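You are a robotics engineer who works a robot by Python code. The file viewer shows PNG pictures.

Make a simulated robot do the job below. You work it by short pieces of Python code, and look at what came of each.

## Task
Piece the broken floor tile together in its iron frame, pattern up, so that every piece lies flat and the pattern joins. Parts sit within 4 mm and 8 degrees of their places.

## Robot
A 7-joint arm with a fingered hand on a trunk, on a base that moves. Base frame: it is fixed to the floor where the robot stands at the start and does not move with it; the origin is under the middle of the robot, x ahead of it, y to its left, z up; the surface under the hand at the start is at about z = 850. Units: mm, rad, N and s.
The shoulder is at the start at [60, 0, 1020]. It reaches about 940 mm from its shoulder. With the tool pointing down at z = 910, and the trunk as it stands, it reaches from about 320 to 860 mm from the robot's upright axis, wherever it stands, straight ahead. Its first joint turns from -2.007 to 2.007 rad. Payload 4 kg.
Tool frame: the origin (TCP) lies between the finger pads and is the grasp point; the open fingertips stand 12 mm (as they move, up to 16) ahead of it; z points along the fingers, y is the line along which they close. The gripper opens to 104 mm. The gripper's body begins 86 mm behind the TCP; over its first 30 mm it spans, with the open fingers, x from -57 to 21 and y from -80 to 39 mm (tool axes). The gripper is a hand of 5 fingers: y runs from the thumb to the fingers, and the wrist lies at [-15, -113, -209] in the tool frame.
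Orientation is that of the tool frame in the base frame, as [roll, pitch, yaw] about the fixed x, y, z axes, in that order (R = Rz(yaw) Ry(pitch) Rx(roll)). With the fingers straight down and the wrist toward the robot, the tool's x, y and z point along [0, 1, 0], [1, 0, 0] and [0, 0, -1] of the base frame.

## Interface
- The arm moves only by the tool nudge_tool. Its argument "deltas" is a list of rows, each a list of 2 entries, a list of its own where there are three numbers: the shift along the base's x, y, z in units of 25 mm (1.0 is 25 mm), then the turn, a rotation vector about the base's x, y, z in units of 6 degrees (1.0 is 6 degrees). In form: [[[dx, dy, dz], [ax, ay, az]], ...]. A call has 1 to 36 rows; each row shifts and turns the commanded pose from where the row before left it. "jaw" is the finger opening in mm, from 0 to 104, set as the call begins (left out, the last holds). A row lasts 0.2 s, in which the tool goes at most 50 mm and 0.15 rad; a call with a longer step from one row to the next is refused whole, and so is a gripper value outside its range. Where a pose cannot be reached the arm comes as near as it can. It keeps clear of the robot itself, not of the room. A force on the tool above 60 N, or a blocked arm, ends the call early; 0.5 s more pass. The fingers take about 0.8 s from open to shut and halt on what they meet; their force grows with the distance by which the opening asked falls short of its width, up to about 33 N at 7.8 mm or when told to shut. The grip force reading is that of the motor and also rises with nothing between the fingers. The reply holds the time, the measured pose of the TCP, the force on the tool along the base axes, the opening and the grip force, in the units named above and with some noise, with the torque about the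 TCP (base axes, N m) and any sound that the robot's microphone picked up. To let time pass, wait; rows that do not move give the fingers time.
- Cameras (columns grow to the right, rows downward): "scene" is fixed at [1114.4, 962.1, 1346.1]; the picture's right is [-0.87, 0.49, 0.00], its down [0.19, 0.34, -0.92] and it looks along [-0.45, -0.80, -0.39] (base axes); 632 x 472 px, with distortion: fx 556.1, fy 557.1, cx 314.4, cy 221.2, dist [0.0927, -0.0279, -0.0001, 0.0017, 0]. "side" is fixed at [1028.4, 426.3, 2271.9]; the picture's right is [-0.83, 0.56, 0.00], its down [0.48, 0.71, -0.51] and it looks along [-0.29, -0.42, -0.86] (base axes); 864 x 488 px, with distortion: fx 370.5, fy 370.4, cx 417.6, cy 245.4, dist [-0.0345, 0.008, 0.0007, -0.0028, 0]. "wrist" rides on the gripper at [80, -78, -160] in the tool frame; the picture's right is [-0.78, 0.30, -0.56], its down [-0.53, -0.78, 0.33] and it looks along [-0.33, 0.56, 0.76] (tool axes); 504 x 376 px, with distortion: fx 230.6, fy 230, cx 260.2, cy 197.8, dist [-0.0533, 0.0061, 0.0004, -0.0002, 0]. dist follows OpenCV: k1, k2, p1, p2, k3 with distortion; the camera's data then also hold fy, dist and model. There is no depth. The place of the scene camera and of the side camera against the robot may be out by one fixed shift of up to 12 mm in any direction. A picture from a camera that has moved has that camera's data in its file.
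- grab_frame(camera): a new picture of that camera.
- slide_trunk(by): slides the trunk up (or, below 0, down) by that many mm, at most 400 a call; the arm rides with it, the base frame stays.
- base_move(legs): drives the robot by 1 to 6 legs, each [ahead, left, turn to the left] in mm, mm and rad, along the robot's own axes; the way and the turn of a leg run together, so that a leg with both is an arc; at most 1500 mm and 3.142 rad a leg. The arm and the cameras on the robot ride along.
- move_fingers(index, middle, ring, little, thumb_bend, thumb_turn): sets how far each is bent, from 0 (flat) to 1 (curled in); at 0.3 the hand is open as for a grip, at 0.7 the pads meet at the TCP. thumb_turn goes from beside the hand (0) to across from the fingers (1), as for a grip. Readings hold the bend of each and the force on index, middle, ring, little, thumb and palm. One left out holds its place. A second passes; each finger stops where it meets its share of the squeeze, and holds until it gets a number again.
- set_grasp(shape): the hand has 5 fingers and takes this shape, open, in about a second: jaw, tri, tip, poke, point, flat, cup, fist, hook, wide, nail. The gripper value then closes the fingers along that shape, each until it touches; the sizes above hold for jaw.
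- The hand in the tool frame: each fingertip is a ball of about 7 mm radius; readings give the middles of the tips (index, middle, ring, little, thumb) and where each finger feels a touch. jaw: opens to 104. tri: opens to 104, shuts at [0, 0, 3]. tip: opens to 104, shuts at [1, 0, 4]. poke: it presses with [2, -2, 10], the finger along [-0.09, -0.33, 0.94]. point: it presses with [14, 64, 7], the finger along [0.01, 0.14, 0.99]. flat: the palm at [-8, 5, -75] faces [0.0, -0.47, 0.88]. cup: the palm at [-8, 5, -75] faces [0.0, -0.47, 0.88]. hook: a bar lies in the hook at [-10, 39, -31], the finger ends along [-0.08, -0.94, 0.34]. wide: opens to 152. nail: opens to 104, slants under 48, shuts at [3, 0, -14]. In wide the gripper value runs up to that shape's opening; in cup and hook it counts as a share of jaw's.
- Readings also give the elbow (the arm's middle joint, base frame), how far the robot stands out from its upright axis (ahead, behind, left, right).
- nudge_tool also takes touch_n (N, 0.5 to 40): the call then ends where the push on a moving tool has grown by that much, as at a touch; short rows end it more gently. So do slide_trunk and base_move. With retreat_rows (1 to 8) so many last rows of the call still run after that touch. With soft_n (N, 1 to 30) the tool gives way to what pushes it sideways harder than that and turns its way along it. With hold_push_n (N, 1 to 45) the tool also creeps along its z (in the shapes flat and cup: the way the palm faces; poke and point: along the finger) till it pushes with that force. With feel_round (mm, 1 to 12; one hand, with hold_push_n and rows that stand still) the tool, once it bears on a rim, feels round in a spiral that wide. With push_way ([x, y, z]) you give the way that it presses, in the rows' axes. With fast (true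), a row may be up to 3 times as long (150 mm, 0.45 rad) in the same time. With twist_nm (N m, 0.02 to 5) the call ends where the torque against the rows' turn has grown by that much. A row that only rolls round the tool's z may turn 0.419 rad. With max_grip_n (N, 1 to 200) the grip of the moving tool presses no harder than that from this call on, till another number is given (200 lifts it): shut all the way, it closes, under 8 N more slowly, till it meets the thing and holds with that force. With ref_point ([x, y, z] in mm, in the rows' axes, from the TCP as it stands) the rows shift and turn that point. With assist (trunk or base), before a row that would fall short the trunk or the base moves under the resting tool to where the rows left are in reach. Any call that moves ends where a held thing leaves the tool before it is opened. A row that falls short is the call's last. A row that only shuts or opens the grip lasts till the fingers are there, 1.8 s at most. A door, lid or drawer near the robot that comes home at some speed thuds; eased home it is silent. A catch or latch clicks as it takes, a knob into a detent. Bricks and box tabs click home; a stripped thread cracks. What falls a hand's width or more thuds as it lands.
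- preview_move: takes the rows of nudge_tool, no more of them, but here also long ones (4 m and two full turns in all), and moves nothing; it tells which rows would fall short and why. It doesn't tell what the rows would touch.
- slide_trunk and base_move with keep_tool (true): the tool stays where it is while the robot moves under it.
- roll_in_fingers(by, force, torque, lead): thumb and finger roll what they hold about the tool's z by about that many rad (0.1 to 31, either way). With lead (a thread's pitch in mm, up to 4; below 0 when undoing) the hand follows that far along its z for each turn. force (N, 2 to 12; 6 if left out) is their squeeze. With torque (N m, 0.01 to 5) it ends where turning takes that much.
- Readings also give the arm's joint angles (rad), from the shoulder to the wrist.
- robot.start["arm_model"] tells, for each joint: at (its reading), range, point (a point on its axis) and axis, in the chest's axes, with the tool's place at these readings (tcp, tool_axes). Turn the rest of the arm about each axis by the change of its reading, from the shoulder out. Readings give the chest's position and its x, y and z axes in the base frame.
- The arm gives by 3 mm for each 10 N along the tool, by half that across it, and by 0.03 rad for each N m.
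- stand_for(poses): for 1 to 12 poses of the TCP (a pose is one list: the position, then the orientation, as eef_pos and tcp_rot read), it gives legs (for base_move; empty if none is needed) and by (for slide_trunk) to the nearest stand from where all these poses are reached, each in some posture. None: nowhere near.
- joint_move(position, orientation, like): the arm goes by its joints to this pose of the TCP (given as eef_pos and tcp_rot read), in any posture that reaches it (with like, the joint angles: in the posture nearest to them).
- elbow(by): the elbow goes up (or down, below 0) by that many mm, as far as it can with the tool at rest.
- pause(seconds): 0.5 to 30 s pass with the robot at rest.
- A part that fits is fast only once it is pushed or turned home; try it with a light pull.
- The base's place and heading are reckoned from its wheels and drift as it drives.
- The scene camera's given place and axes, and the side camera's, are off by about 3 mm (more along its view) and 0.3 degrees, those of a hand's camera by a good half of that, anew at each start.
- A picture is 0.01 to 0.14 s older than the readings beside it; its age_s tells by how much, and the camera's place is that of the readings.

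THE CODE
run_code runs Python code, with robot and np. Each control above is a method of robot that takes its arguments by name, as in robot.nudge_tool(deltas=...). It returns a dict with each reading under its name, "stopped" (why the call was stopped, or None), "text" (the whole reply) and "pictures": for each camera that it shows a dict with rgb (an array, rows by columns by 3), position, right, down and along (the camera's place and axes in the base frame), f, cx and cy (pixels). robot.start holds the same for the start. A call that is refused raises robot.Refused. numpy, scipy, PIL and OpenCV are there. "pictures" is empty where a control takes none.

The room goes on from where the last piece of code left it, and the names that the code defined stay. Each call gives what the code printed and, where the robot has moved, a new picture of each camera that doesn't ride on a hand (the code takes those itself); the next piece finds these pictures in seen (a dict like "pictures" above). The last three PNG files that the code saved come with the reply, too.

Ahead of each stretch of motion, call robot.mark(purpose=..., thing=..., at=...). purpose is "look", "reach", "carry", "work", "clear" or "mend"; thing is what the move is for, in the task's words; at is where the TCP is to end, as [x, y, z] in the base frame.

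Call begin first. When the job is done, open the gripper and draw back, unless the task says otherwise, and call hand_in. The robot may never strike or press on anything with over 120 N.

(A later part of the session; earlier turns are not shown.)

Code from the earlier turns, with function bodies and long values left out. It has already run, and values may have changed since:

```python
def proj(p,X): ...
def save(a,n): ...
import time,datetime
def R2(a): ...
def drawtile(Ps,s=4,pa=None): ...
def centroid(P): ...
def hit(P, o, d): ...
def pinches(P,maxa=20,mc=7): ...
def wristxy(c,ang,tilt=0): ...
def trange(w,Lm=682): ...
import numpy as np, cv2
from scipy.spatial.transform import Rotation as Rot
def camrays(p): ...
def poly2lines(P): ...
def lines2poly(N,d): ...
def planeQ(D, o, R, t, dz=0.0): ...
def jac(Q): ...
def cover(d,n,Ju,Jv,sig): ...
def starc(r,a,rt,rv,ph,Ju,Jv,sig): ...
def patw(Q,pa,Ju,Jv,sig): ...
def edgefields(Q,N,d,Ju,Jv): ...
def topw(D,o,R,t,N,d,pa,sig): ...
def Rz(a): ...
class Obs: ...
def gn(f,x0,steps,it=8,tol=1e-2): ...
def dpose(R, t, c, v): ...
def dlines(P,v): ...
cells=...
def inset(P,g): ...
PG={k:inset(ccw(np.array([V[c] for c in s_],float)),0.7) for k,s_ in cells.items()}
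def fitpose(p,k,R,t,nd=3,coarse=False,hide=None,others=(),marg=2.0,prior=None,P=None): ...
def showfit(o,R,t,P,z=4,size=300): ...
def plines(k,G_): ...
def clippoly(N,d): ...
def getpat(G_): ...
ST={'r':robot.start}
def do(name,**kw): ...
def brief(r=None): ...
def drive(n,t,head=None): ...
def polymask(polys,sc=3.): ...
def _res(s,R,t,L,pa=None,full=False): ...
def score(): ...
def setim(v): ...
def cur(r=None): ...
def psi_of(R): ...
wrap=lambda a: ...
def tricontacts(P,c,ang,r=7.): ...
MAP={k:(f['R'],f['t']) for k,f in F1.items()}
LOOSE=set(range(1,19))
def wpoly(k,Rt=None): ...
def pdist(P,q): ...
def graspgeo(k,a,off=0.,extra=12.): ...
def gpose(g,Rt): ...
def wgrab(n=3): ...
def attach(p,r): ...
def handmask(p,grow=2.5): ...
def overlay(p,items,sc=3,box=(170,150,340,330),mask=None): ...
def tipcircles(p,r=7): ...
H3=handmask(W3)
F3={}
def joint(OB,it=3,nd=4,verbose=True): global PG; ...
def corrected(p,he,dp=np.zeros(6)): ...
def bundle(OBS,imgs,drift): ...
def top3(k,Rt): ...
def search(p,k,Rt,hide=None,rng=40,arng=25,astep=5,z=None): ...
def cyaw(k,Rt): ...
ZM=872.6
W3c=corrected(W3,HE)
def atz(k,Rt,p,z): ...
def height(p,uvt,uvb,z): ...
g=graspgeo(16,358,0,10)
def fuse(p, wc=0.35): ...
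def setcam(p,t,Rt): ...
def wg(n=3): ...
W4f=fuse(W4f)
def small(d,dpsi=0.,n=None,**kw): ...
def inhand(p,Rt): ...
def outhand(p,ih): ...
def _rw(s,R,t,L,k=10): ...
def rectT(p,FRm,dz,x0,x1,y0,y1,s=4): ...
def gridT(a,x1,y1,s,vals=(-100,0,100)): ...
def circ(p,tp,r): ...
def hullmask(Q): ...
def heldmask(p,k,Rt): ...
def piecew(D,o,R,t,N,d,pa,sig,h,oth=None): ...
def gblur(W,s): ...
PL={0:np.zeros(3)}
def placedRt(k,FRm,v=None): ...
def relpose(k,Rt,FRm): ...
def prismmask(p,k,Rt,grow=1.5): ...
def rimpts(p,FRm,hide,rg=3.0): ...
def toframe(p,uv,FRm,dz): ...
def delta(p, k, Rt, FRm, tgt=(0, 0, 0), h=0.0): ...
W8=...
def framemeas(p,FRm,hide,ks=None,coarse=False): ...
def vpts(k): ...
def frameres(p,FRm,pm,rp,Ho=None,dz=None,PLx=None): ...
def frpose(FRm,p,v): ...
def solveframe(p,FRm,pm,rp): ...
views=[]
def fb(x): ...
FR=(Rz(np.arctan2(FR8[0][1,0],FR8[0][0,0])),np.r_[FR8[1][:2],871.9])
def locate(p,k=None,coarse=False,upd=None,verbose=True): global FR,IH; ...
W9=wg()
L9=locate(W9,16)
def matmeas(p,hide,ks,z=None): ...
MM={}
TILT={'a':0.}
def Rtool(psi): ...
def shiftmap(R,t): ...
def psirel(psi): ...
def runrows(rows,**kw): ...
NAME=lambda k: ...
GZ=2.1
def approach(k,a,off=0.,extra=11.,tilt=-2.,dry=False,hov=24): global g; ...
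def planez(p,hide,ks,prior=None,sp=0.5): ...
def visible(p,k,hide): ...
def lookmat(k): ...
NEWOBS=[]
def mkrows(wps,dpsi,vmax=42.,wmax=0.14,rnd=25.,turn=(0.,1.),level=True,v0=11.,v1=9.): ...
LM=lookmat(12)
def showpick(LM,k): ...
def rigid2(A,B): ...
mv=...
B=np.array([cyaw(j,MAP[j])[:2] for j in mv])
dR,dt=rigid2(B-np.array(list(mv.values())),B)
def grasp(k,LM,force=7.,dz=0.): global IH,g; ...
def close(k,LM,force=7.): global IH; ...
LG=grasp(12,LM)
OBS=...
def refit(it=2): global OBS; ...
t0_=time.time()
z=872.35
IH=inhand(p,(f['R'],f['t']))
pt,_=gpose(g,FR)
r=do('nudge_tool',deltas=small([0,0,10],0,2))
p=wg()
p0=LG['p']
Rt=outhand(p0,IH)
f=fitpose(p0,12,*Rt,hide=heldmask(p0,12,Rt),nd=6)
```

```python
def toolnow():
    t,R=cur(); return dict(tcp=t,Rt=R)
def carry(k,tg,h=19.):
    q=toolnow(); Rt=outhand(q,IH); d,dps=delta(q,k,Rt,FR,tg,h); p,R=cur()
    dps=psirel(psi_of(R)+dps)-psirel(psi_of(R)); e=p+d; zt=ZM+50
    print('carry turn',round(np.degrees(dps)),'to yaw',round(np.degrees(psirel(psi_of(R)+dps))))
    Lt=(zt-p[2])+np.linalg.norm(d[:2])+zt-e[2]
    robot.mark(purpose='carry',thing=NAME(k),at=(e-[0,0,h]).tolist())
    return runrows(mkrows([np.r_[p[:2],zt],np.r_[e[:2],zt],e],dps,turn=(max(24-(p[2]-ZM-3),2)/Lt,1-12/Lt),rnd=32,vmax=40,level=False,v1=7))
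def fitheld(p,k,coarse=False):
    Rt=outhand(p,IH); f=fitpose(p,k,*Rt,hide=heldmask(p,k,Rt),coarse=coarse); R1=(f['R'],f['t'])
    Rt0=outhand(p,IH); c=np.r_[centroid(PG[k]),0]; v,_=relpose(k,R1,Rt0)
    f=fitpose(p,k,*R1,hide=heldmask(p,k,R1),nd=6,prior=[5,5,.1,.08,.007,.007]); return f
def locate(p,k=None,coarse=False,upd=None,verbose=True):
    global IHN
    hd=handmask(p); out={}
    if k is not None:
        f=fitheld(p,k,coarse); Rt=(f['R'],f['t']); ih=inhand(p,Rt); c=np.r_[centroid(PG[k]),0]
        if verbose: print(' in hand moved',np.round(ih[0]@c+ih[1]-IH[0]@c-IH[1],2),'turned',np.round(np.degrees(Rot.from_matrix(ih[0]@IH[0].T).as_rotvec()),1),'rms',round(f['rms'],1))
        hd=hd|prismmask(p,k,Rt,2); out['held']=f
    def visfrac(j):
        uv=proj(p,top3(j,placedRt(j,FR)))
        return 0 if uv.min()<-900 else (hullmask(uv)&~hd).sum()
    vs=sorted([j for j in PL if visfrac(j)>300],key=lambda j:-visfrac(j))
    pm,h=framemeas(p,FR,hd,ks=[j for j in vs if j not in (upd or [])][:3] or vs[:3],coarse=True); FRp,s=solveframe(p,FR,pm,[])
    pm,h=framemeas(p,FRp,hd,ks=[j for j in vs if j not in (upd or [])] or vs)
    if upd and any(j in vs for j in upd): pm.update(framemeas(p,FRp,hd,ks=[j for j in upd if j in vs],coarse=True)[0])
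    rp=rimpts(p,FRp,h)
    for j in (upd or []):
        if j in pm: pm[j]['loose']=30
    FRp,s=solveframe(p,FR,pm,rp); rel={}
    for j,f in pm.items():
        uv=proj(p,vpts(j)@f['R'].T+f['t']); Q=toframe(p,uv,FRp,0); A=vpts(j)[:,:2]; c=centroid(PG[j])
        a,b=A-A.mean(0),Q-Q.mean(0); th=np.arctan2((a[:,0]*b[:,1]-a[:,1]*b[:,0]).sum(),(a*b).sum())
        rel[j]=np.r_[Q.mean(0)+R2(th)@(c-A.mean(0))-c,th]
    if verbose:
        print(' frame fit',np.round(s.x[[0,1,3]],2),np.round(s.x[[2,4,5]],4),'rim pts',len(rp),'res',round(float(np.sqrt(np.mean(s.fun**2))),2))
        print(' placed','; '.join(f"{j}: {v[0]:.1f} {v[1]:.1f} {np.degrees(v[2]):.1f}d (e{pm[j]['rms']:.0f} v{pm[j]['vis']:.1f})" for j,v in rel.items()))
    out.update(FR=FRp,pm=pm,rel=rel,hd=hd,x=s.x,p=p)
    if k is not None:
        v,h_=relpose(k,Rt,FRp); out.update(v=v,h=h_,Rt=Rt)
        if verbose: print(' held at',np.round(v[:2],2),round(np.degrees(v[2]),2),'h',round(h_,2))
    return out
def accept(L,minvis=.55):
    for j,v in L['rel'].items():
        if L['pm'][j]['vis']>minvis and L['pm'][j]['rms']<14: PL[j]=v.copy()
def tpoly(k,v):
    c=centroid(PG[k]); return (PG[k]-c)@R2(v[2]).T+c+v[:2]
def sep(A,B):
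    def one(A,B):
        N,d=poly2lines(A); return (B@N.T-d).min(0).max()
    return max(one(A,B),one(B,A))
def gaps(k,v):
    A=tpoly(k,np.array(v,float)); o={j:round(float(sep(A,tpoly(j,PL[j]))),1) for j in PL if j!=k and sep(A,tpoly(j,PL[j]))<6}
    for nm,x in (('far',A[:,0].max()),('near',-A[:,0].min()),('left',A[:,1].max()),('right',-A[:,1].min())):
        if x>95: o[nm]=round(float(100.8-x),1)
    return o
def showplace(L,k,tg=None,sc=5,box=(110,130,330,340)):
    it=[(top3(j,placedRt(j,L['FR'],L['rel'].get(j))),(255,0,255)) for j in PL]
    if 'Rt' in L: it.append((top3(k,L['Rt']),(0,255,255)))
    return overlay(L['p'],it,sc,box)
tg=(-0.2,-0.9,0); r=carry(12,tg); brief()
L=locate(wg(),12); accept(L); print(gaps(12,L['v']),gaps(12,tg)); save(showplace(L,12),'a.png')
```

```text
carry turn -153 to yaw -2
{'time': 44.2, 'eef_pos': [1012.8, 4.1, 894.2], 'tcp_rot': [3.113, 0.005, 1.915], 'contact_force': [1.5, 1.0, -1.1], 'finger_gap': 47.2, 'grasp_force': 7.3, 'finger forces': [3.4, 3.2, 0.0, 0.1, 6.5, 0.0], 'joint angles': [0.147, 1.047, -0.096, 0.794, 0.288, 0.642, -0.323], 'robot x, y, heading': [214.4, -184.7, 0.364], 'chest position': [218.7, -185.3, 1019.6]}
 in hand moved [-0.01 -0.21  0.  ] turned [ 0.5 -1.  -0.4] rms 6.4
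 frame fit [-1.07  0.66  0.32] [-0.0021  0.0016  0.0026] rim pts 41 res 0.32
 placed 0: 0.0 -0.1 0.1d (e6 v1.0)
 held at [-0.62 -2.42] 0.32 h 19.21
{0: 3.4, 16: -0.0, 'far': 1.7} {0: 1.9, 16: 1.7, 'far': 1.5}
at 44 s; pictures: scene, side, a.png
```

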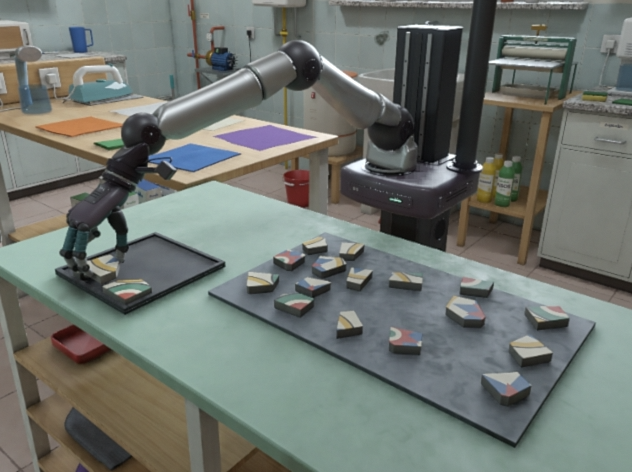

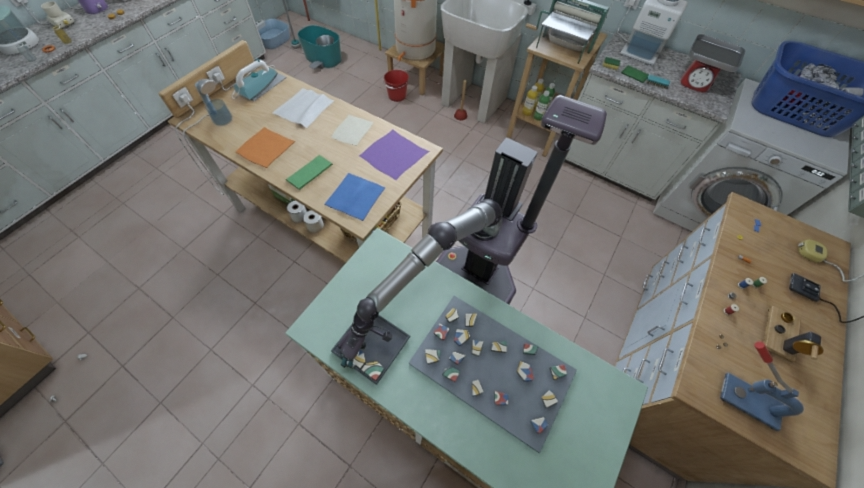

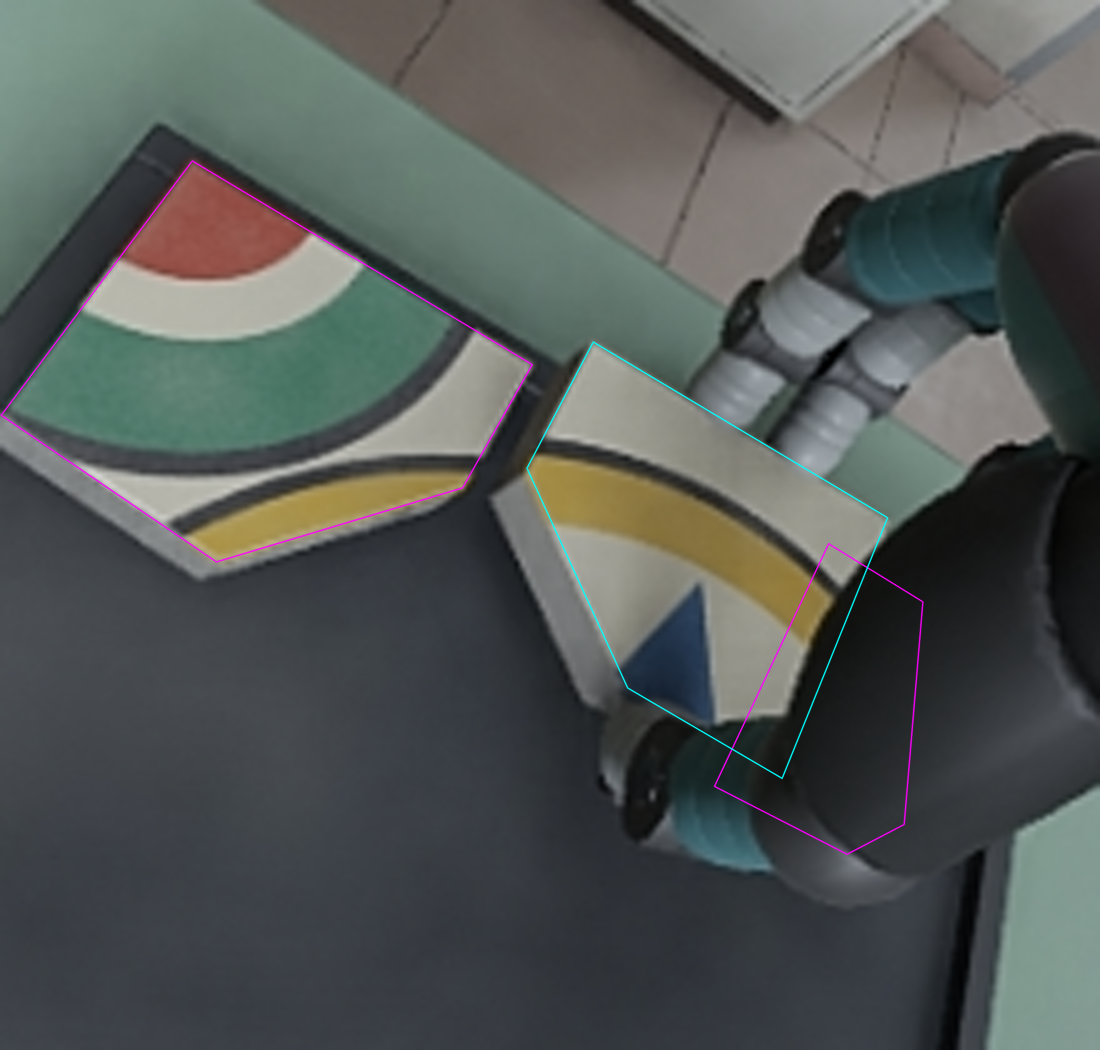

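```python
def through(L,k,legs,touch=2.,**kw):
    # legs: list of (tile offset, height, rows)
    rows=[]; d0=np.zeros(3); a0=0.
    for tg,h,n in legs:
        d,a=delta(L['p'],k,L['Rt'],L['FR'],tg,h); rows+=small(d-d0,a-a0,n); d0,a0=d,a
    r=do('nudge_tool',deltas=rows,**(dict(touch_n=touch) if touch else {}),**kw)
    print({x:r.get(x) for x in ('eef_pos','finger_gap','contact_force','finger forces','touch')}); return r
r=through(L,12,[((-0.2,-0.9,0),17,1),((-0.2,-0.9,0),10,2),((0.1,-0.1,0),2.2,2)])
L=locate(wg(),12); accept(L); print(gaps(12,L['v'])); save(showplace(L,12),'a.png')
```

```text
{'eef_pos': [1014.8, 6.4, 876.3], 'finger_gap': 47.4, 'contact_force': [-0.9, -0.4, -0.4], 'finger forces': [3.1, 2.8, 0.2, 0.0, 7.0, 0.1], 'touch': [[10.0, 23.8, 3.7], [-9.6, 25.3, 3.1], None, None, [-0.5, -28.1, 3.1]]}
 in hand moved [-0.28 -0.44 -0.03] turned [ 0.4 -0.3 -0.1] rms 7.9
 frame fit [-0.48 -0.2   0.38] [-0.0021  0.0002  0.0016] rim pts 42 res 0.33
 placed 0: 0.0 -0.1 0.2d (e6 v1.0)
 held at [1.48 0.22] -0.31 h 1.2
{0: 0.6, 16: 3.2, 'far': -0.4}
at 46 s; pictures: scene, side, a.png
```

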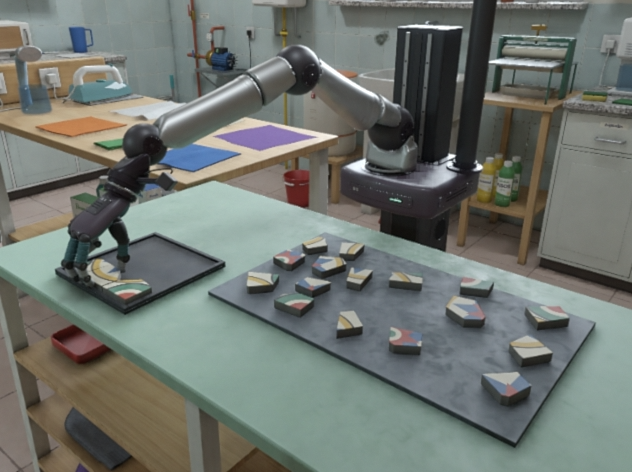

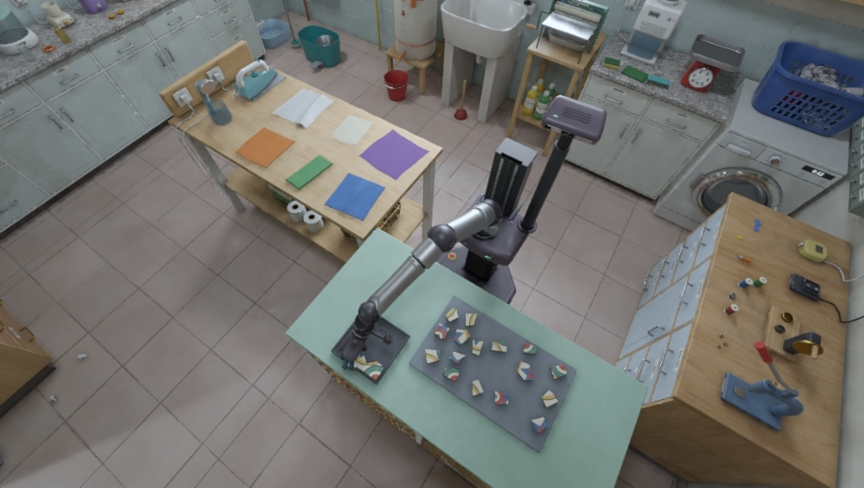

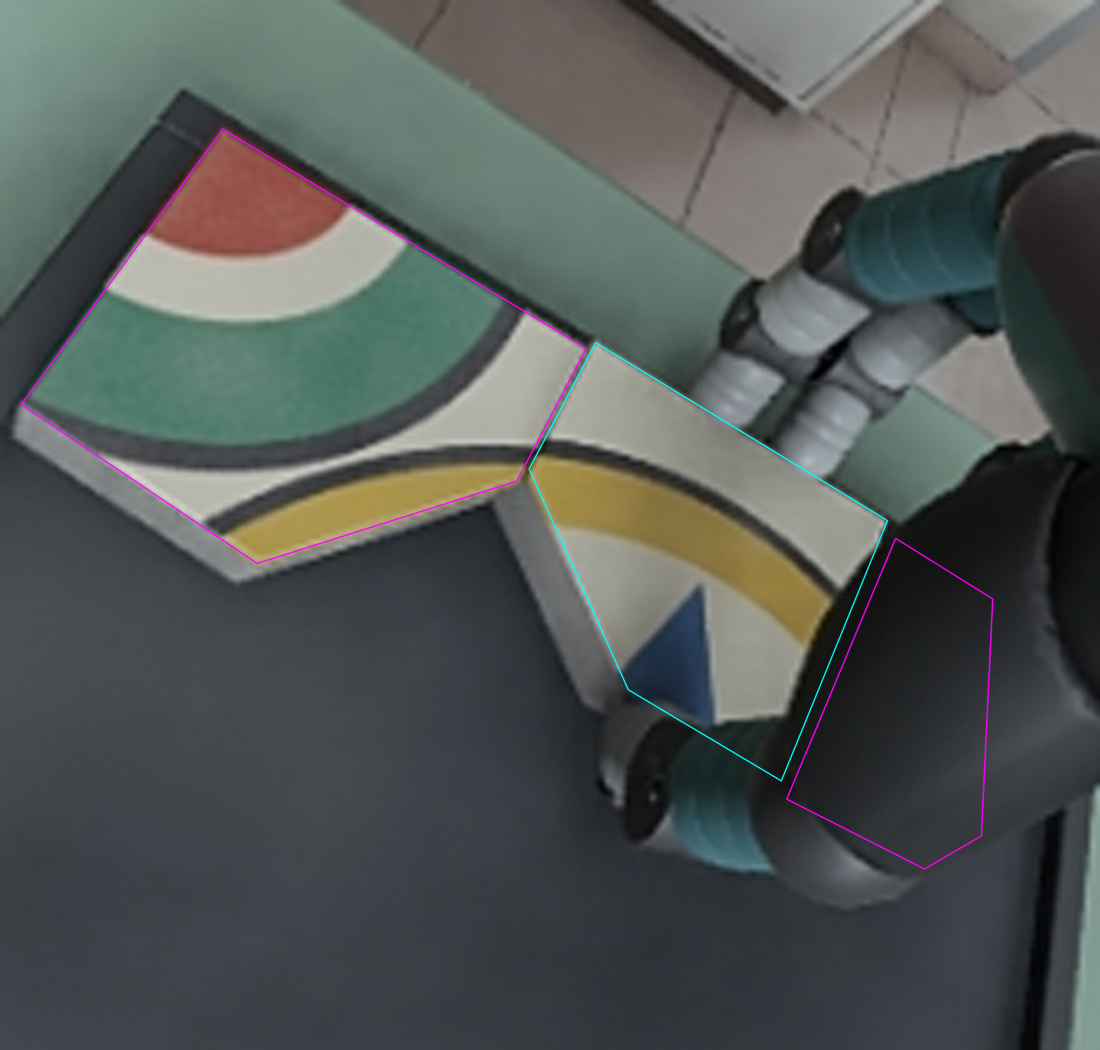

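```python
r=through(L,12,[((0.6,0.0,0),-0.8,2)],touch=1.5)
L=locate(wg(),12); print(gaps(12,L['v']))
def release(k,L,extra=9.):
    robot.mark(purpose='clear',thing=NAME(k),at=(np.array(ST['r']['eef_pos'])+[0,0,20]).tolist())
    r=do('nudge_tool',deltas=small([0,0,0],0,1),jaw=round(g['w']+extra,1))
    PL[k]=L['v'].copy(); LOOSE.discard(k)
    L2=locate(wg(),upd=[k]); accept(L2)
    if k in L2['rel']: print(' release shift',np.round(L2['rel'][k][:2]-L['v'][:2],2),round(np.degrees(L2['rel'][k][2]-L['v'][2]),1),gaps(k,PL[k]))
    return L2
if min(gaps(12,L['v']).values())>-0.3 and L['h']<2:
    L2=release(12,L); save(showplace(L2,12),'a.png')
```

```text
{'eef_pos': [1013.3, 6.4, 874.6], 'finger_gap': 47.4, 'contact_force': [0.8, 0.1, -0.1], 'finger forces': [3.5, 3.2, 0.0, 0.1, 6.4, 0.1], 'touch': [[11.1, 23.4, 4.3], [-9.8, 25.3, 3.2], None, None, [-0.3, -27.8, 3.1]]}
 in hand moved [-0.19 -0.33 -0.05] turned [ 0.2 -0.4 -0.1] rms 8.4
 frame fit [-0.81  0.06  0.08] [-0.0034 -0.0003  0.0001] rim pts 44 res 0.27
 placed 0: 0.0 -0.1 0.2d (e6 v1.0)
 held at [0.02 0.54] -0.41 h -0.14
{0: 0.4, 16: 3.3, 'far': 1.0}
 frame fit [-0.89  0.26  0.25] [-0.0029  0.0004  0.0002] rim pts 45 res 0.26
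 placed 0: 0.0 -0.1 0.2d (e6 v1.0); 12: -0.5 0.8 -0.3d (e6 v0.8)
 release shift [-0.56  0.31] 0.1 {0: 0.1, 16: 3.4, 'far': 1.7}
at 48 s; pictures: scene, side, a.png
```

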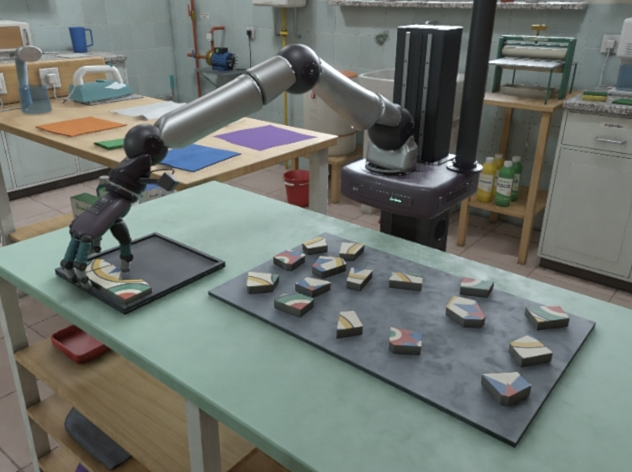

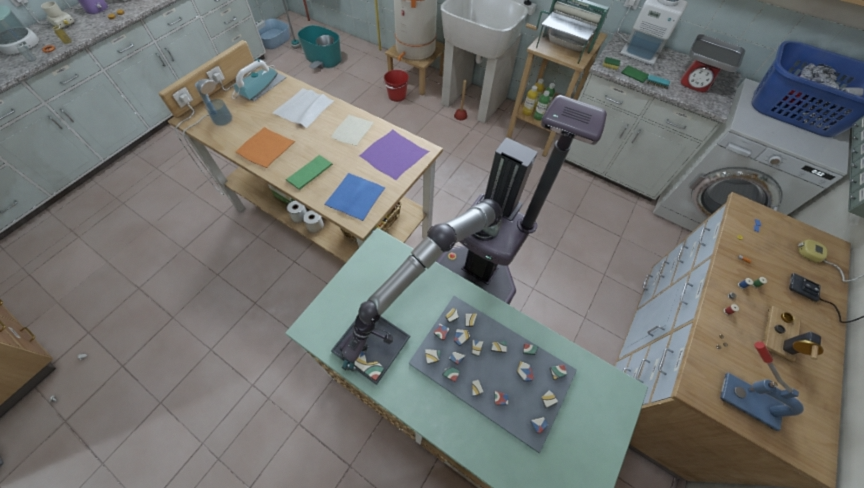

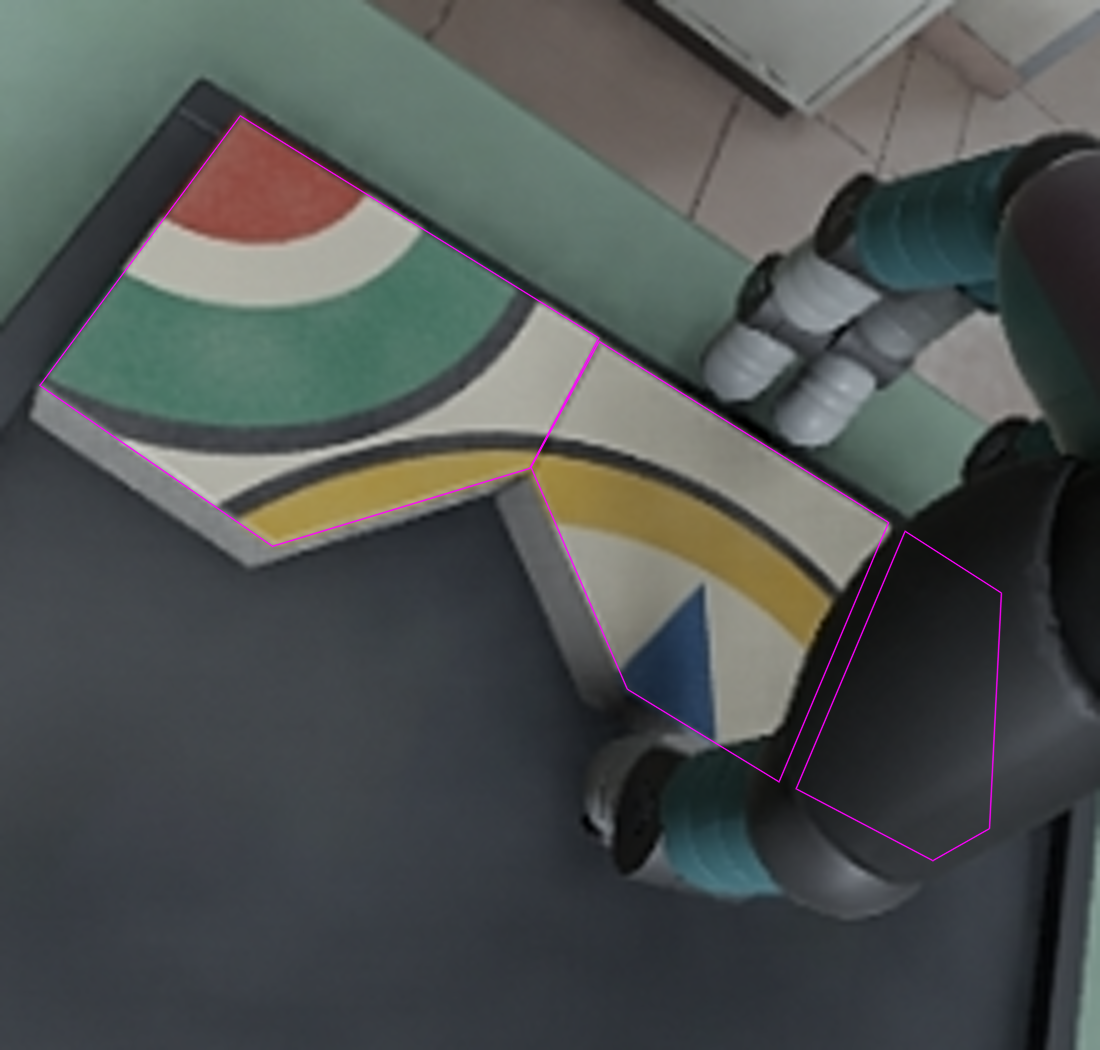

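```python
FRS=[]
def keepframe(L):
    global FR
    F=L['FR']; FRS.append(np.r_[F[1][:2],(F[0]@np.r_[(F[0].T@(L['p']['tcp']-F[1]))[:2],0]+F[1])[2],np.arctan2(F[0][1,0],F[0][0,0])]); m=np.mean(FRS[-5:],0)
    FR=(Rz(m[3]),m[:3].copy())
keepframe(L9); keepframe(L); keepframe(L2); print(FR[1])
LASTW=[g['w']]
def approach(k,a,off=0.,extra=11.,tilt=-2.,dry=False,hov=24):
    global g
    g=graspgeo(k,a,off,extra); TILT['a']=np.radians(tilt)
    pg,psi=gpose(g,MAP[k]); pg[2]=ZM+GZ; p,R=cur(); dpsi=psirel(psi)-psirel(psi_of(R))
    print('piece',k,'w',round(g['w'],1),'open',round(g['op'],1),'clear',round(g['clear'],1),'turn',round(np.degrees(dpsi)),'yaw',round(np.degrees(psirel(psi))))
    zt=max(ZM+52,p[2]+1); dv=pg-p; dv[2]=0
    wps=[np.r_[p[:2],zt],np.r_[pg[:2],zt],pg+[0,0,hov]]; Lt=(zt-p[2])+np.linalg.norm(dv)+zt-pg[2]-hov
    if zt-p[2]<8: wps=wps[1:]
    t0=max(ZM+26-p[2],0)/Lt
    pv=robot.preview_move(deltas=mkrows(wps[:-1]+[pg],dpsi,turn=(t0,.92),rnd=32,vmax=48,wmax=.148,v0=40,v1=40))['text']
    if dry or not pv.startswith('every'): print(pv); return None
    robot.mark(purpose='reach',thing=NAME(k),at=pg.tolist())
    op=g['op'] if (g['op']>LASTW[0]+5.5 or p[2]>ZM+20) else ST['r']['finger_gap']
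    kw={} if abs(op-ST['r']['finger_gap'])<3.2 else dict(jaw=round(op,1))
    return runrows(mkrows(wps,dpsi,turn=(t0,1-10/Lt),rnd=32,vmax=40),**kw)
def lookmat(k):
    p=wg(); hd=handmask(p); old={j:cyaw(j,MAP[j]) for j in LOOSE}
    Rt,s=search(p,k,MAP[k],hd,rng=36,arng=20,z=ZM); f=fitpose(p,k,*Rt,hide=hd,coarse=True); MAP[k]=(f['R'],f['t']); dd=cyaw(k,MAP[k])-old[k]; dd[3]=(dd[3]+180)%360-180
    print('found',k,'match',round(s,2),'rms',round(f['rms'],1),'moved',np.round(dd,1)); vs=[]
    for j in LOOSE:
        if j!=k and visible(p,j,hd)>350:
            Rt,s2=search(p,j,MAP[j],hd,rng=14,arng=10,z=ZM); f2=fitpose(p,j,*Rt,hide=hd,coarse=True)
            if f2 and f2['rms']<12 and s2>.65:
                MAP[j]=(f2['R'],f2['t']); vs.append((j,np.round((cyaw(j,MAP[j])-old[j])[:2],1).tolist())); NEWOBS.append(dict(p=p,k=j,R=f2['R'],t=f2['t'],hide=hd,nd=3,n=f2['n']))
            else: print('  poor fit',j,round(s2,2),f2 and round(f2['rms'],1))
    NEWOBS.append(dict(p=p,k=k,R=f['R'],t=f['t'],hide=hd,nd=3,n=f['n']))
    js=[v[0] for v in vs]
    if len(js)>=3:
        dR,dt=rigid2(np.array([old[j][:2] for j in js]),np.array([cyaw(j,MAP[j])[:2] for j in js]))
        for j in LOOSE-set(js)-{k}: MAP[j]=(dR@MAP[j][0],dR@MAP[j][1]+dt)
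    z,zs=planez(p,hd,[k]+js); print(' others',vs,'\n plane',round(z,2),zs)
    g2=graspgeo(k,np.degrees(g['a']),0,11); print(' clear now',round(g2['clear'],1))
    return dict(p=p,hd=hd,z=z,vs=js,ok=(s>.65 and f['rms']<11 and np.hypot(*dd[:2])<12 and g2['clear']>min(5,g['clear']-2)),moved=dd)
def planez(p,hide,ks,prior=None,sp=0.5):
    zs=[(ZM if prior is None else prior,sp)]
    for k in ks:
        f4=fitpose(p,k,*MAP[k],hide=hide,nd=4)
        if f4 and f4['n']>900 and f4['rms']<11:
            c=cyaw(k,(f4['R'],f4['t'])); zs.append((c[2],float(np.hypot(0.25,np.hypot(3*np.sqrt(np.linalg.inv(f4['H'])[3,3]),0.002*np.linalg.norm(c[:2]-p['tcp'][:2]))))))
    z=np.array(zs); w=1/z[:,1]**2; m=(z[:,0]*w).sum()/w.sum()
    for _ in range(5): w=1/z[:,1]**2/(1+((z[:,0]-m)/z[:,1]/1.5)**2); m=(z[:,0]*w).sum()/w.sum()
    return float(m),np.round(z,1).tolist()
def grasp(k,LM,force=7.,dz=0.):
    p=LM['p']; Rt=atz(k,MAP[k],p,LM['z']); pg,psi=gpose(g,Rt); d=pg+[0,0,GZ+dz]-p['tcp']; dps=wrap(psi-psi_of(p['Rt'])); print('descend',np.round(d,1),round(np.degrees(dps),1))
    robot.mark(purpose='reach',thing=NAME(k),at=(p['tcp']+d).tolist())
    n1=max(1,int(np.ceil(max(np.hypot(*d[:2])/9,abs(dps)/.12)))); z1=-max(0,min(-d[2]-15,9))
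    kw={} if abs(g['op']-ST['r']['finger_gap'])<3.2 else dict(jaw=round(g['op'],1))
    r=do('nudge_tool',deltas=small([d[0],d[1],z1],dps,n1)+small([0,0,d[2]-z1],0,3),touch_n=3,**kw)
    if r['stopped']: brief(); print(r.get('touch')); return None
    LASTW[0]=g['w']; return close(k,LM,force)
def pick(k,a,off=0.,tilt=-2.,dz=-0.3,extra=11.):
    global LM,LG
    LG=None; r=approach(k,a,off,extra,tilt)
    if r is None or r['stopped']: return
    LM=lookmat(k); save(showpick(LM,k),'a.png')
    if not LM['ok']: print('NOT AS EXPECTED'); return
    LG=grasp(k,LM,dz=dz)
    if LG: save(overlay(LG['p'],[(top3(k,LG['Rt']),(255,0,255))],6,(180,160,320,330)),'a.png')
pick(7,352,2)
```

```text
Traceback (most recent call last):
  File "code43", line 7, in <module>
    keepframe(L9); keepframe(L); keepframe(L2); print(FR[1])
    ~~~~~~~~~^^^^
  File "code43", line 5, in keepframe
    F=L['FR']; FRS.append(np.r_[F[1][:2],(F[0]@np.r_[(F[0].T@(L['p']['tcp']-F[1]))[:2],0]+F[1])[2],np.arctan2(F[0][1,0],F[0][0,0])]); m=np.mean(FRS[-5:],0)
                                                              ~^^^^^
KeyError: 'p'
at 48 s; pictures: none, as the robot has not moved
```

```python
FRS=[]; L9['p']=W9
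keepframe(L9); keepframe(L); keepframe(L2); print(FR[1])
LASTW=[g['w']]
def approach(k,a,off=0.,extra=11.,tilt=-2.,dry=False,hov=24):
    global g
    g=graspgeo(k,a,off,extra); TILT['a']=np.radians(tilt)
    pg,psi=gpose(g,MAP[k]); pg[2]=ZM+GZ; p,R=cur(); dpsi=psirel(psi)-psirel(psi_of(R))
    print('piece',k,'w',round(g['w'],1),'open',round(g['op'],1),'clear',round(g['clear'],1),'turn',round(np.degrees(dpsi)),'yaw',round(np.degrees(psirel(psi))))
    zt=max(ZM+52,p[2]+1); dv=pg-p; dv[2]=0
    wps=[np.r_[p[:2],zt],np.r_[pg[:2],zt],pg+[0,0,hov]]; Lt=(zt-p[2])+np.linalg.norm(dv)+zt-pg[2]-hov
    if zt-p[2]<8: wps=wps[1:]
    t0=max(ZM+26-p[2],0)/Lt
    pv=robot.preview_move(deltas=mkrows(wps[:-1]+[pg],dpsi,turn=(t0,.92),rnd=32,vmax=48,wmax=.148,v0=40,v1=40))['text']
    if dry or not pv.startswith('every'): print(pv); return None
    robot.mark(purpose='reach',thing=NAME(k),at=pg.tolist())
    op=g['op'] if (g['op']>LASTW[0]+5.5 or p[2]>ZM+20) else ST['r']['finger_gap']
    kw={} if abs(op-ST['r']['finger_gap'])<3.2 else dict(jaw=round(op,1))
    return runrows(mkrows(wps,dpsi,turn=(t0,1-10/Lt),rnd=32,vmax=40),**kw)
def lookmat(k):
    p=wg(); hd=handmask(p); old={j:cyaw(j,MAP[j]) for j in LOOSE}
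    Rt,s=search(p,k,MAP[k],hd,rng=36,arng=20,z=ZM); f=fitpose(p,k,*Rt,hide=hd,coarse=True); MAP[k]=(f['R'],f['t']); dd=cyaw(k,MAP[k])-old[k]; dd[3]=(dd[3]+180)%360-180
    print('found',k,'match',round(s,2),'rms',round(f['rms'],1),'moved',np.round(dd,1)); vs=[]
    for j in LOOSE:
        if j!=k and visible(p,j,hd)>350:
            Rt,s2=search(p,j,MAP[j],hd,rng=14,arng=10,z=ZM); f2=fitpose(p,j,*Rt,hide=hd,coarse=True)
            if f2 and f2['rms']<12 and s2>.65:
                MAP[j]=(f2['R'],f2['t']); vs.append((j,np.round((cyaw(j,MAP[j])-old[j])[:2],1).tolist())); NEWOBS.append(dict(p=p,k=j,R=f2['R'],t=f2['t'],hide=hd,nd=3,n=f2['n']))
            else: print('  poor fit',j,round(s2,2),f2 and round(f2['rms'],1))
    NEWOBS.append(dict(p=p,k=k,R=f['R'],t=f['t'],hide=hd,nd=3,n=f['n']))
    js=[v[0] for v in vs]
    if len(js)>=3:
        dR,dt=rigid2(np.array([old[j][:2] for j in js]),np.array([cyaw(j,MAP[j])[:2] for j in js]))
        for j in LOOSE-set(js)-{k}: MAP[j]=(dR@MAP[j][0],dR@MAP[j][1]+dt)
    z,zs=planez(p,hd,[k]+js); print(' others',vs,'\n plane',round(z,2),zs)
    g2=graspgeo(k,np.degrees(g['a']),0,11); print(' clear now',round(g2['clear'],1))
    return dict(p=p,hd=hd,z=z,vs=js,ok=(s>.65 and f['rms']<11 and np.hypot(*dd[:2])<12 and g2['clear']>min(5,g['clear']-2)),moved=dd)
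def planez(p,hide,ks,prior=None,sp=0.5):
    zs=[(ZM if prior is None else prior,sp)]
    for k in ks:
        f4=fitpose(p,k,*MAP[k],hide=hide,nd=4)
        if f4 and f4['n']>900 and f4['rms']<11:
            c=cyaw(k,(f4['R'],f4['t'])); zs.append((c[2],float(np.hypot(0.25,np.hypot(3*np.sqrt(np.linalg.inv(f4['H'])[3,3]),0.002*np.linalg.norm(c[:2]-p['tcp'][:2]))))))
    z=np.array(zs); w=1/z[:,1]**2; m=(z[:,0]*w).sum()/w.sum()
    for _ in range(5): w=1/z[:,1]**2/(1+((z[:,0]-m)/z[:,1]/1.5)**2); m=(z[:,0]*w).sum()/w.sum()
    return float(m),np.round(z,1).tolist()
def grasp(k,LM,force=7.,dz=0.):
    p=LM['p']; Rt=atz(k,MAP[k],p,LM['z']); pg,psi=gpose(g,Rt); d=pg+[0,0,GZ+dz]-p['tcp']; dps=wrap(psi-psi_of(p['Rt'])); print('descend',np.round(d,1),round(np.degrees(dps),1))
    robot.mark(purpose='reach',thing=NAME(k),at=(p['tcp']+d).tolist())
    n1=max(1,int(np.ceil(max(np.hypot(*d[:2])/9,abs(dps)/.12)))); z1=-max(0,min(-d[2]-15,9))
    kw={} if abs(g['op']-ST['r']['finger_gap'])<3.2 else dict(jaw=round(g['op'],1))
    r=do('nudge_tool',deltas=small([d[0],d[1],z1],dps,n1)+small([0,0,d[2]-z1],0,3),touch_n=3,**kw)
    if r['stopped']: brief(); print(r.get('touch')); return None
    LASTW[0]=g['w']; return close(k,LM,force)
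def pick(k,a,off=0.,tilt=-2.,dz=-0.3,extra=11.):
    global LM,LG
    LG=None; r=approach(k,a,off,extra,tilt)
    if r is None or r['stopped']: return
    LM=lookmat(k); save(showpick(LM,k),'a.png')
    if not LM['ok']: print('NOT AS EXPECTED'); return
    LG=grasp(k,LM,dz=dz)
    if LG: save(overlay(LG['p'],[(top3(k,LG['Rt']),(255,0,255))],6,(180,160,320,330)),'a.png')
pick(7,352,2)
```

```text
[944.02482128 -20.15027218 872.03899527]
piece 7 w 47.9 open 61.3 clear 44.6 turn -77 yaw -79
found 7 match 0.95 rms 4.9 moved [ 2.1 -4.1  0.   0.1]
 others [(2, [1.4, -4.2]), (3, [1.5, -4.1]), (4, [1.5, -3.6]), (5, [1.7, -3.8]), (6, [1.5, -3.7]), (9, [1.4, -3.8]), (10, [1.4, -3.5]), (11, [1.5, -3.8]), (13, [0.9, -3.4]), (14, [0.7, -3.7]), (15, [1.3, -3.9])] 
 plane 873.16 [[872.6, 0.5], [873.7, 1.2], [872.8, 0.9], [873.5, 0.5], [873.3, 0.9], [873.2, 0.8]]
 clear now 45.3
descend [  3.5  -1.3 -24.1] -0.0
{'eef_pos': [462.3, 345.9, 874.0], 'finger_gap': 42.8, 'grasp_force': 7.1, 'finger forces': [3.1, 4.0, 0.0, 0.0, 7.1, 0.0], 'mean force': [-0.04, -0.18, 0.17], 'touch': [[8.3, 20.8, 4.1], [-8.8, 22.5, 3.8], None, None, [-0.1, -26.0, 3.7]]} [[9.0, 26.3, 4.5], [-7.7, 27.8, 4.0], [-0.4, -31.7, 3.2]]
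 at grip moved [-0.3  0.4  0.   0.8] rms 5.0 plane 872.79 [[872.9, 0.4], [872.4, 0.7], [872.9, 0.4], [872.6, 0.7]] TCP over top 1.84
at 56 s; pictures: scene, side, a.png
```

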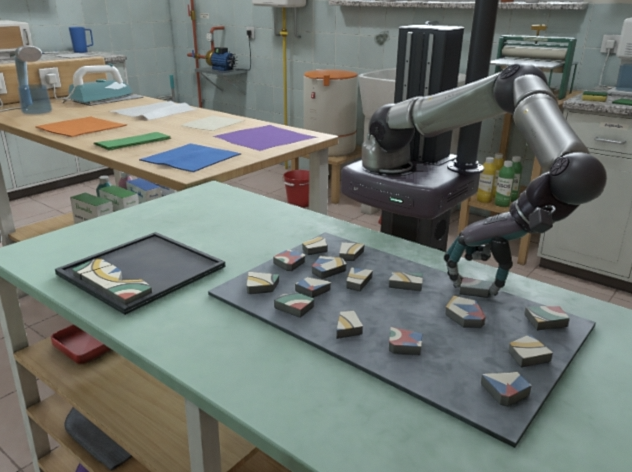

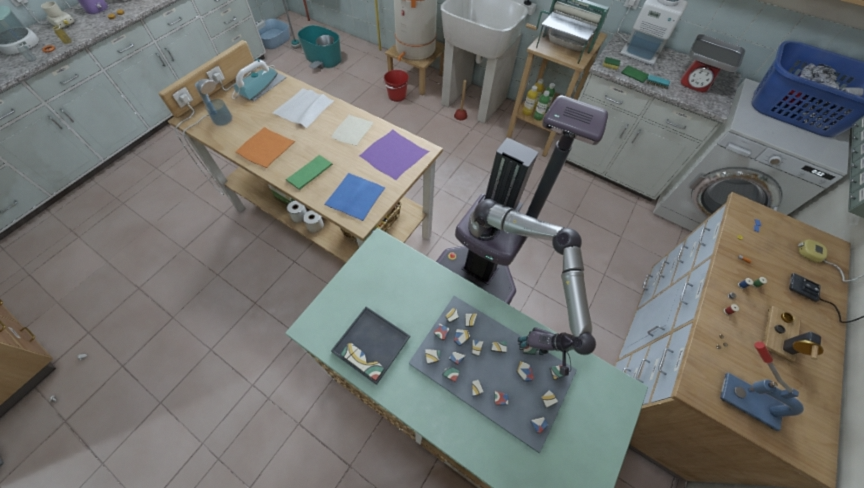

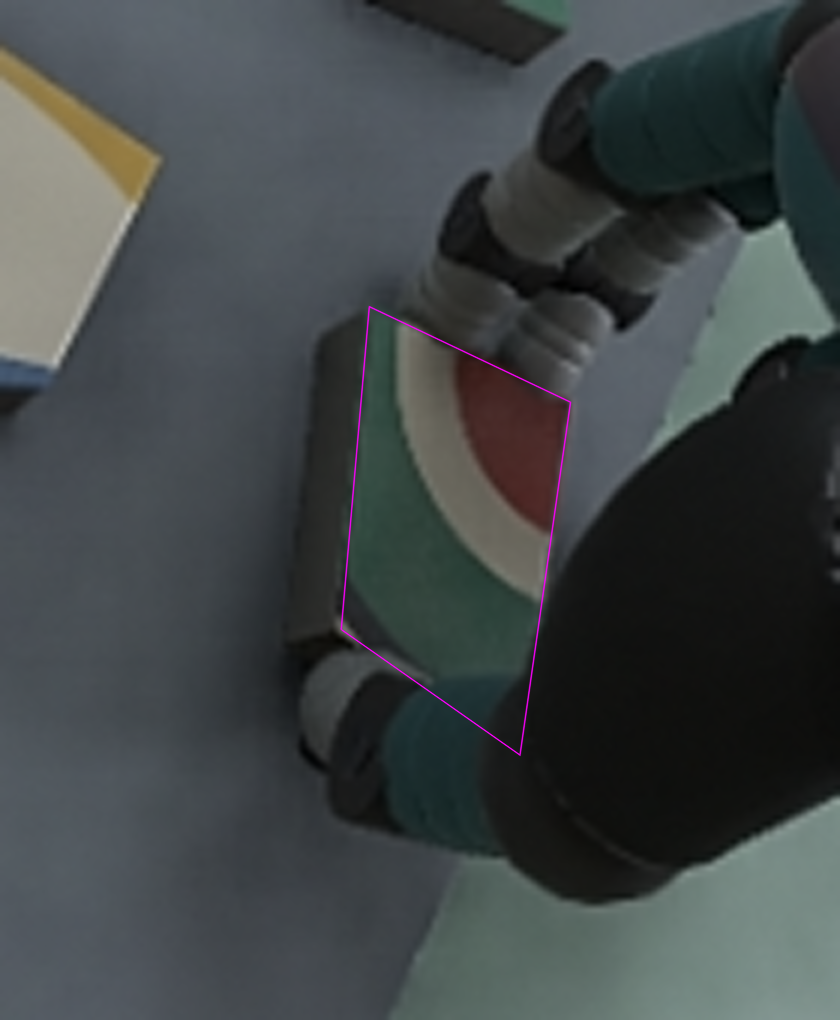

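```python
def touchcheck(k):
    t=ST['r']['touch']; out=[]
    for i in (0,1,4):
        if t[i] is not None: q=IH[0].T@(np.array(t[i])-IH[1]); out.append((round(float(pdist(PG[k],q[:2])),1),round(float(q[2]),1)))
    return out
print(touchcheck(7))
tg=(-0.3,-3.0,0); r=carry(7,tg); brief()
L=locate(wg(),7); accept(L); keepframe(L); print(gaps(7,L['v']),gaps(7,tg)); save(showplace(L,7),'a.png')
```

```text
[(-0.5, -1.5), (-1.3, -1.0), (1.2, -2.9)]
carry turn 71 to yaw -8
{'time': 62.1, 'eef_pos': [1046.0, -68.2, 892.7], 'tcp_rot': [3.104, -0.003, 1.798], 'contact_force': [0.1, 0.2, -0.2], 'finger_gap': 42.5, 'grasp_force': 7.2, 'finger forces': [3.0, 3.7, 0.1, 0.0, 6.9, 0.1], 'joint angles': [0.25, 1.124, -0.099, 0.654, 0.271, 0.695, -0.276], 'robot x, y, heading': [214.4, -184.7, 0.364], 'chest position': [219.2, -185.4, 1019.3]}
 in hand moved [ 0.56 -0.31  0.  ] turned [0.4 0.5 1.3] rms 7.3
 frame fit [-0.51  0.42 -0.06] [0.0003 0.0016 0.0039] rim pts 42 res 0.45
 placed 0: 0.1 -0.1 0.1d (e6 v0.8); 12: -0.5 0.7 -0.5d (e8 v1.0); 16: -0.6 -2.0 -1.3d (e9 v1.0)
 held at [-0.12 -2.53] -1.45 h 18.77
{16: 1.6, 'far': 0.9, 'right': -1.8} {16: 1.5, 'far': 1.6, 'right': -1.7}
at 62 s; pictures: scene, side, a.png
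```

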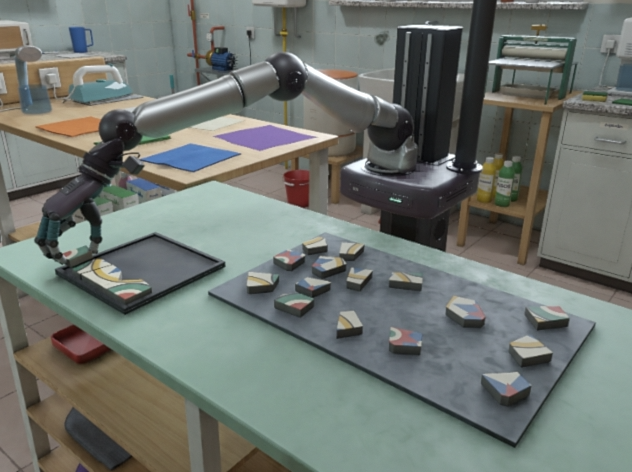

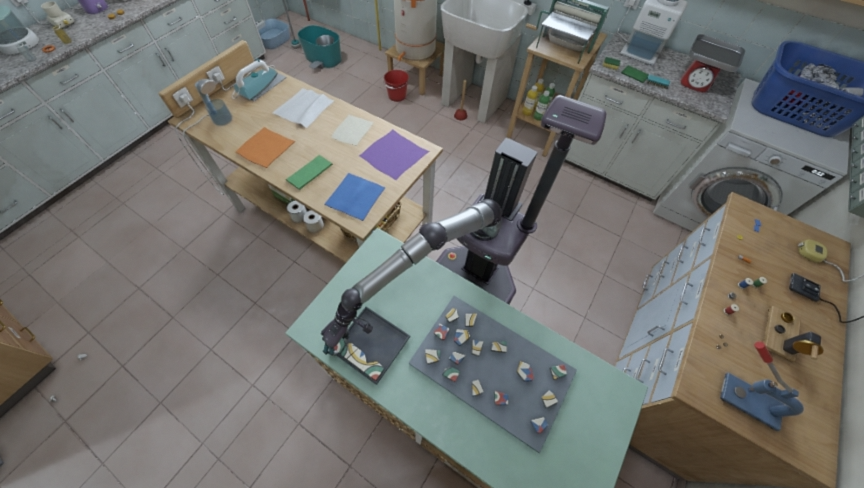

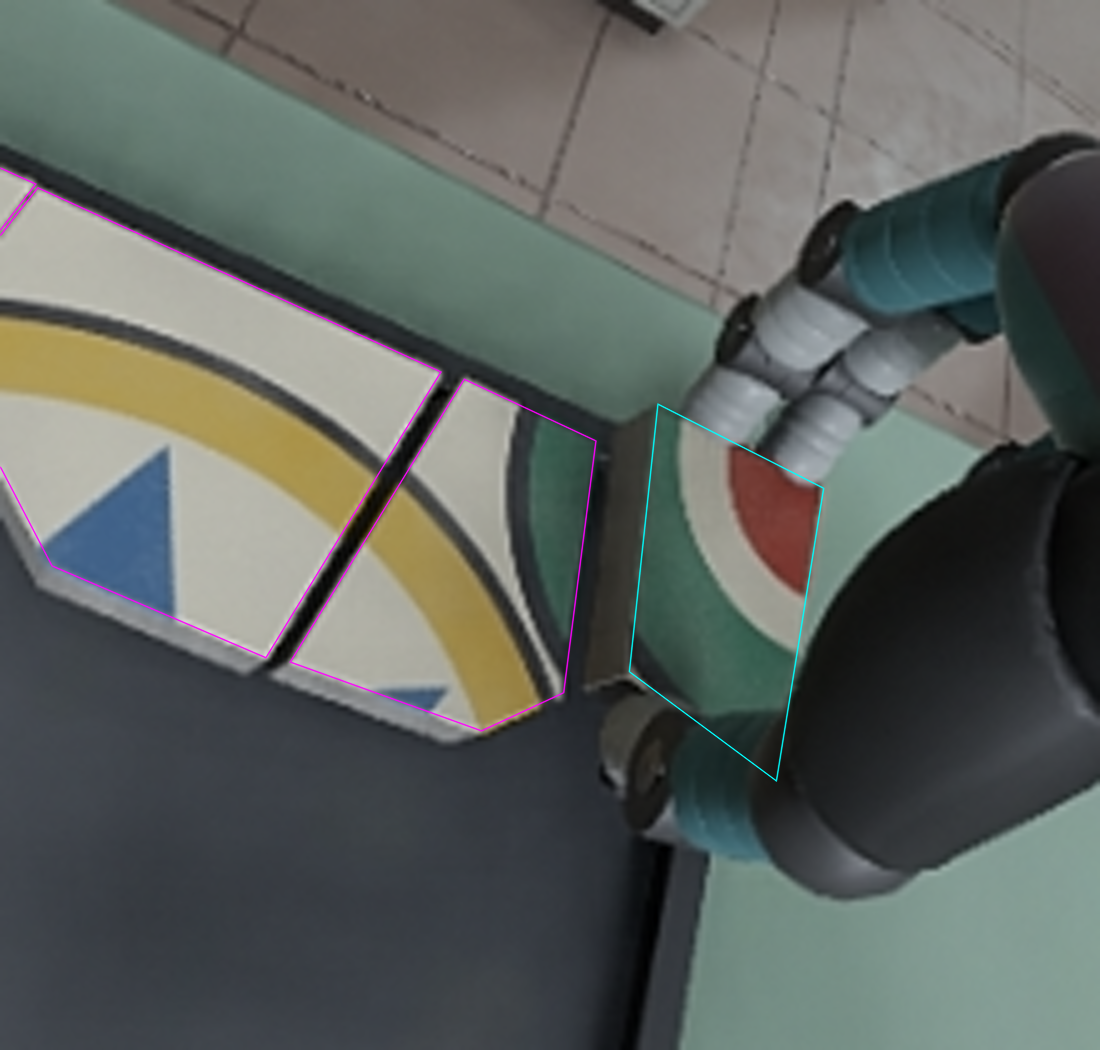

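```python
r=through(L,7,[((-0.2,-3.0,0),16,1),((-0.2,-3.0,0),7.5,2),((0,1.0,0),7,2)],touch=2.5)
L=locate(wg(),7,upd=[16]); accept(L); keepframe(L); print(gaps(7,L['v'])); save(showplace(L,7),'a.png')
```

```text
{'eef_pos': [1044.3, -65.7, 882.3], 'finger_gap': 42.1, 'contact_force': [0.3, 0.2, -0.3], 'finger forces': [3.0, 3.9, 0.1, 0.1, 6.9, 0.0], 'touch': [[8.6, 20.7, 3.7], [-8.1, 22.5, 4.7], None, None, [-0.4, -25.6, 2.8]]}
 in hand moved [ 0.55 -0.25 -0.01] turned [0.2 0.2 1.2] rms 6.7
 frame fit [-0.38 -0.86  0.38] [-0.0002  0.0004  0.0013] rim pts 18 res 0.3
 placed 0: 0.1 -0.0 0.1d (e6 v0.8); 12: -0.5 0.7 -0.5d (e7 v1.0); 16: -0.7 0.6 1.4d (e10 v0.9)
 held at [0.81 2.05] 0.12 h 7.97
{16: -0.5, 'far': 0.4, 'right': 3.3}
at 64 s; pictures: scene, side, a.png
```

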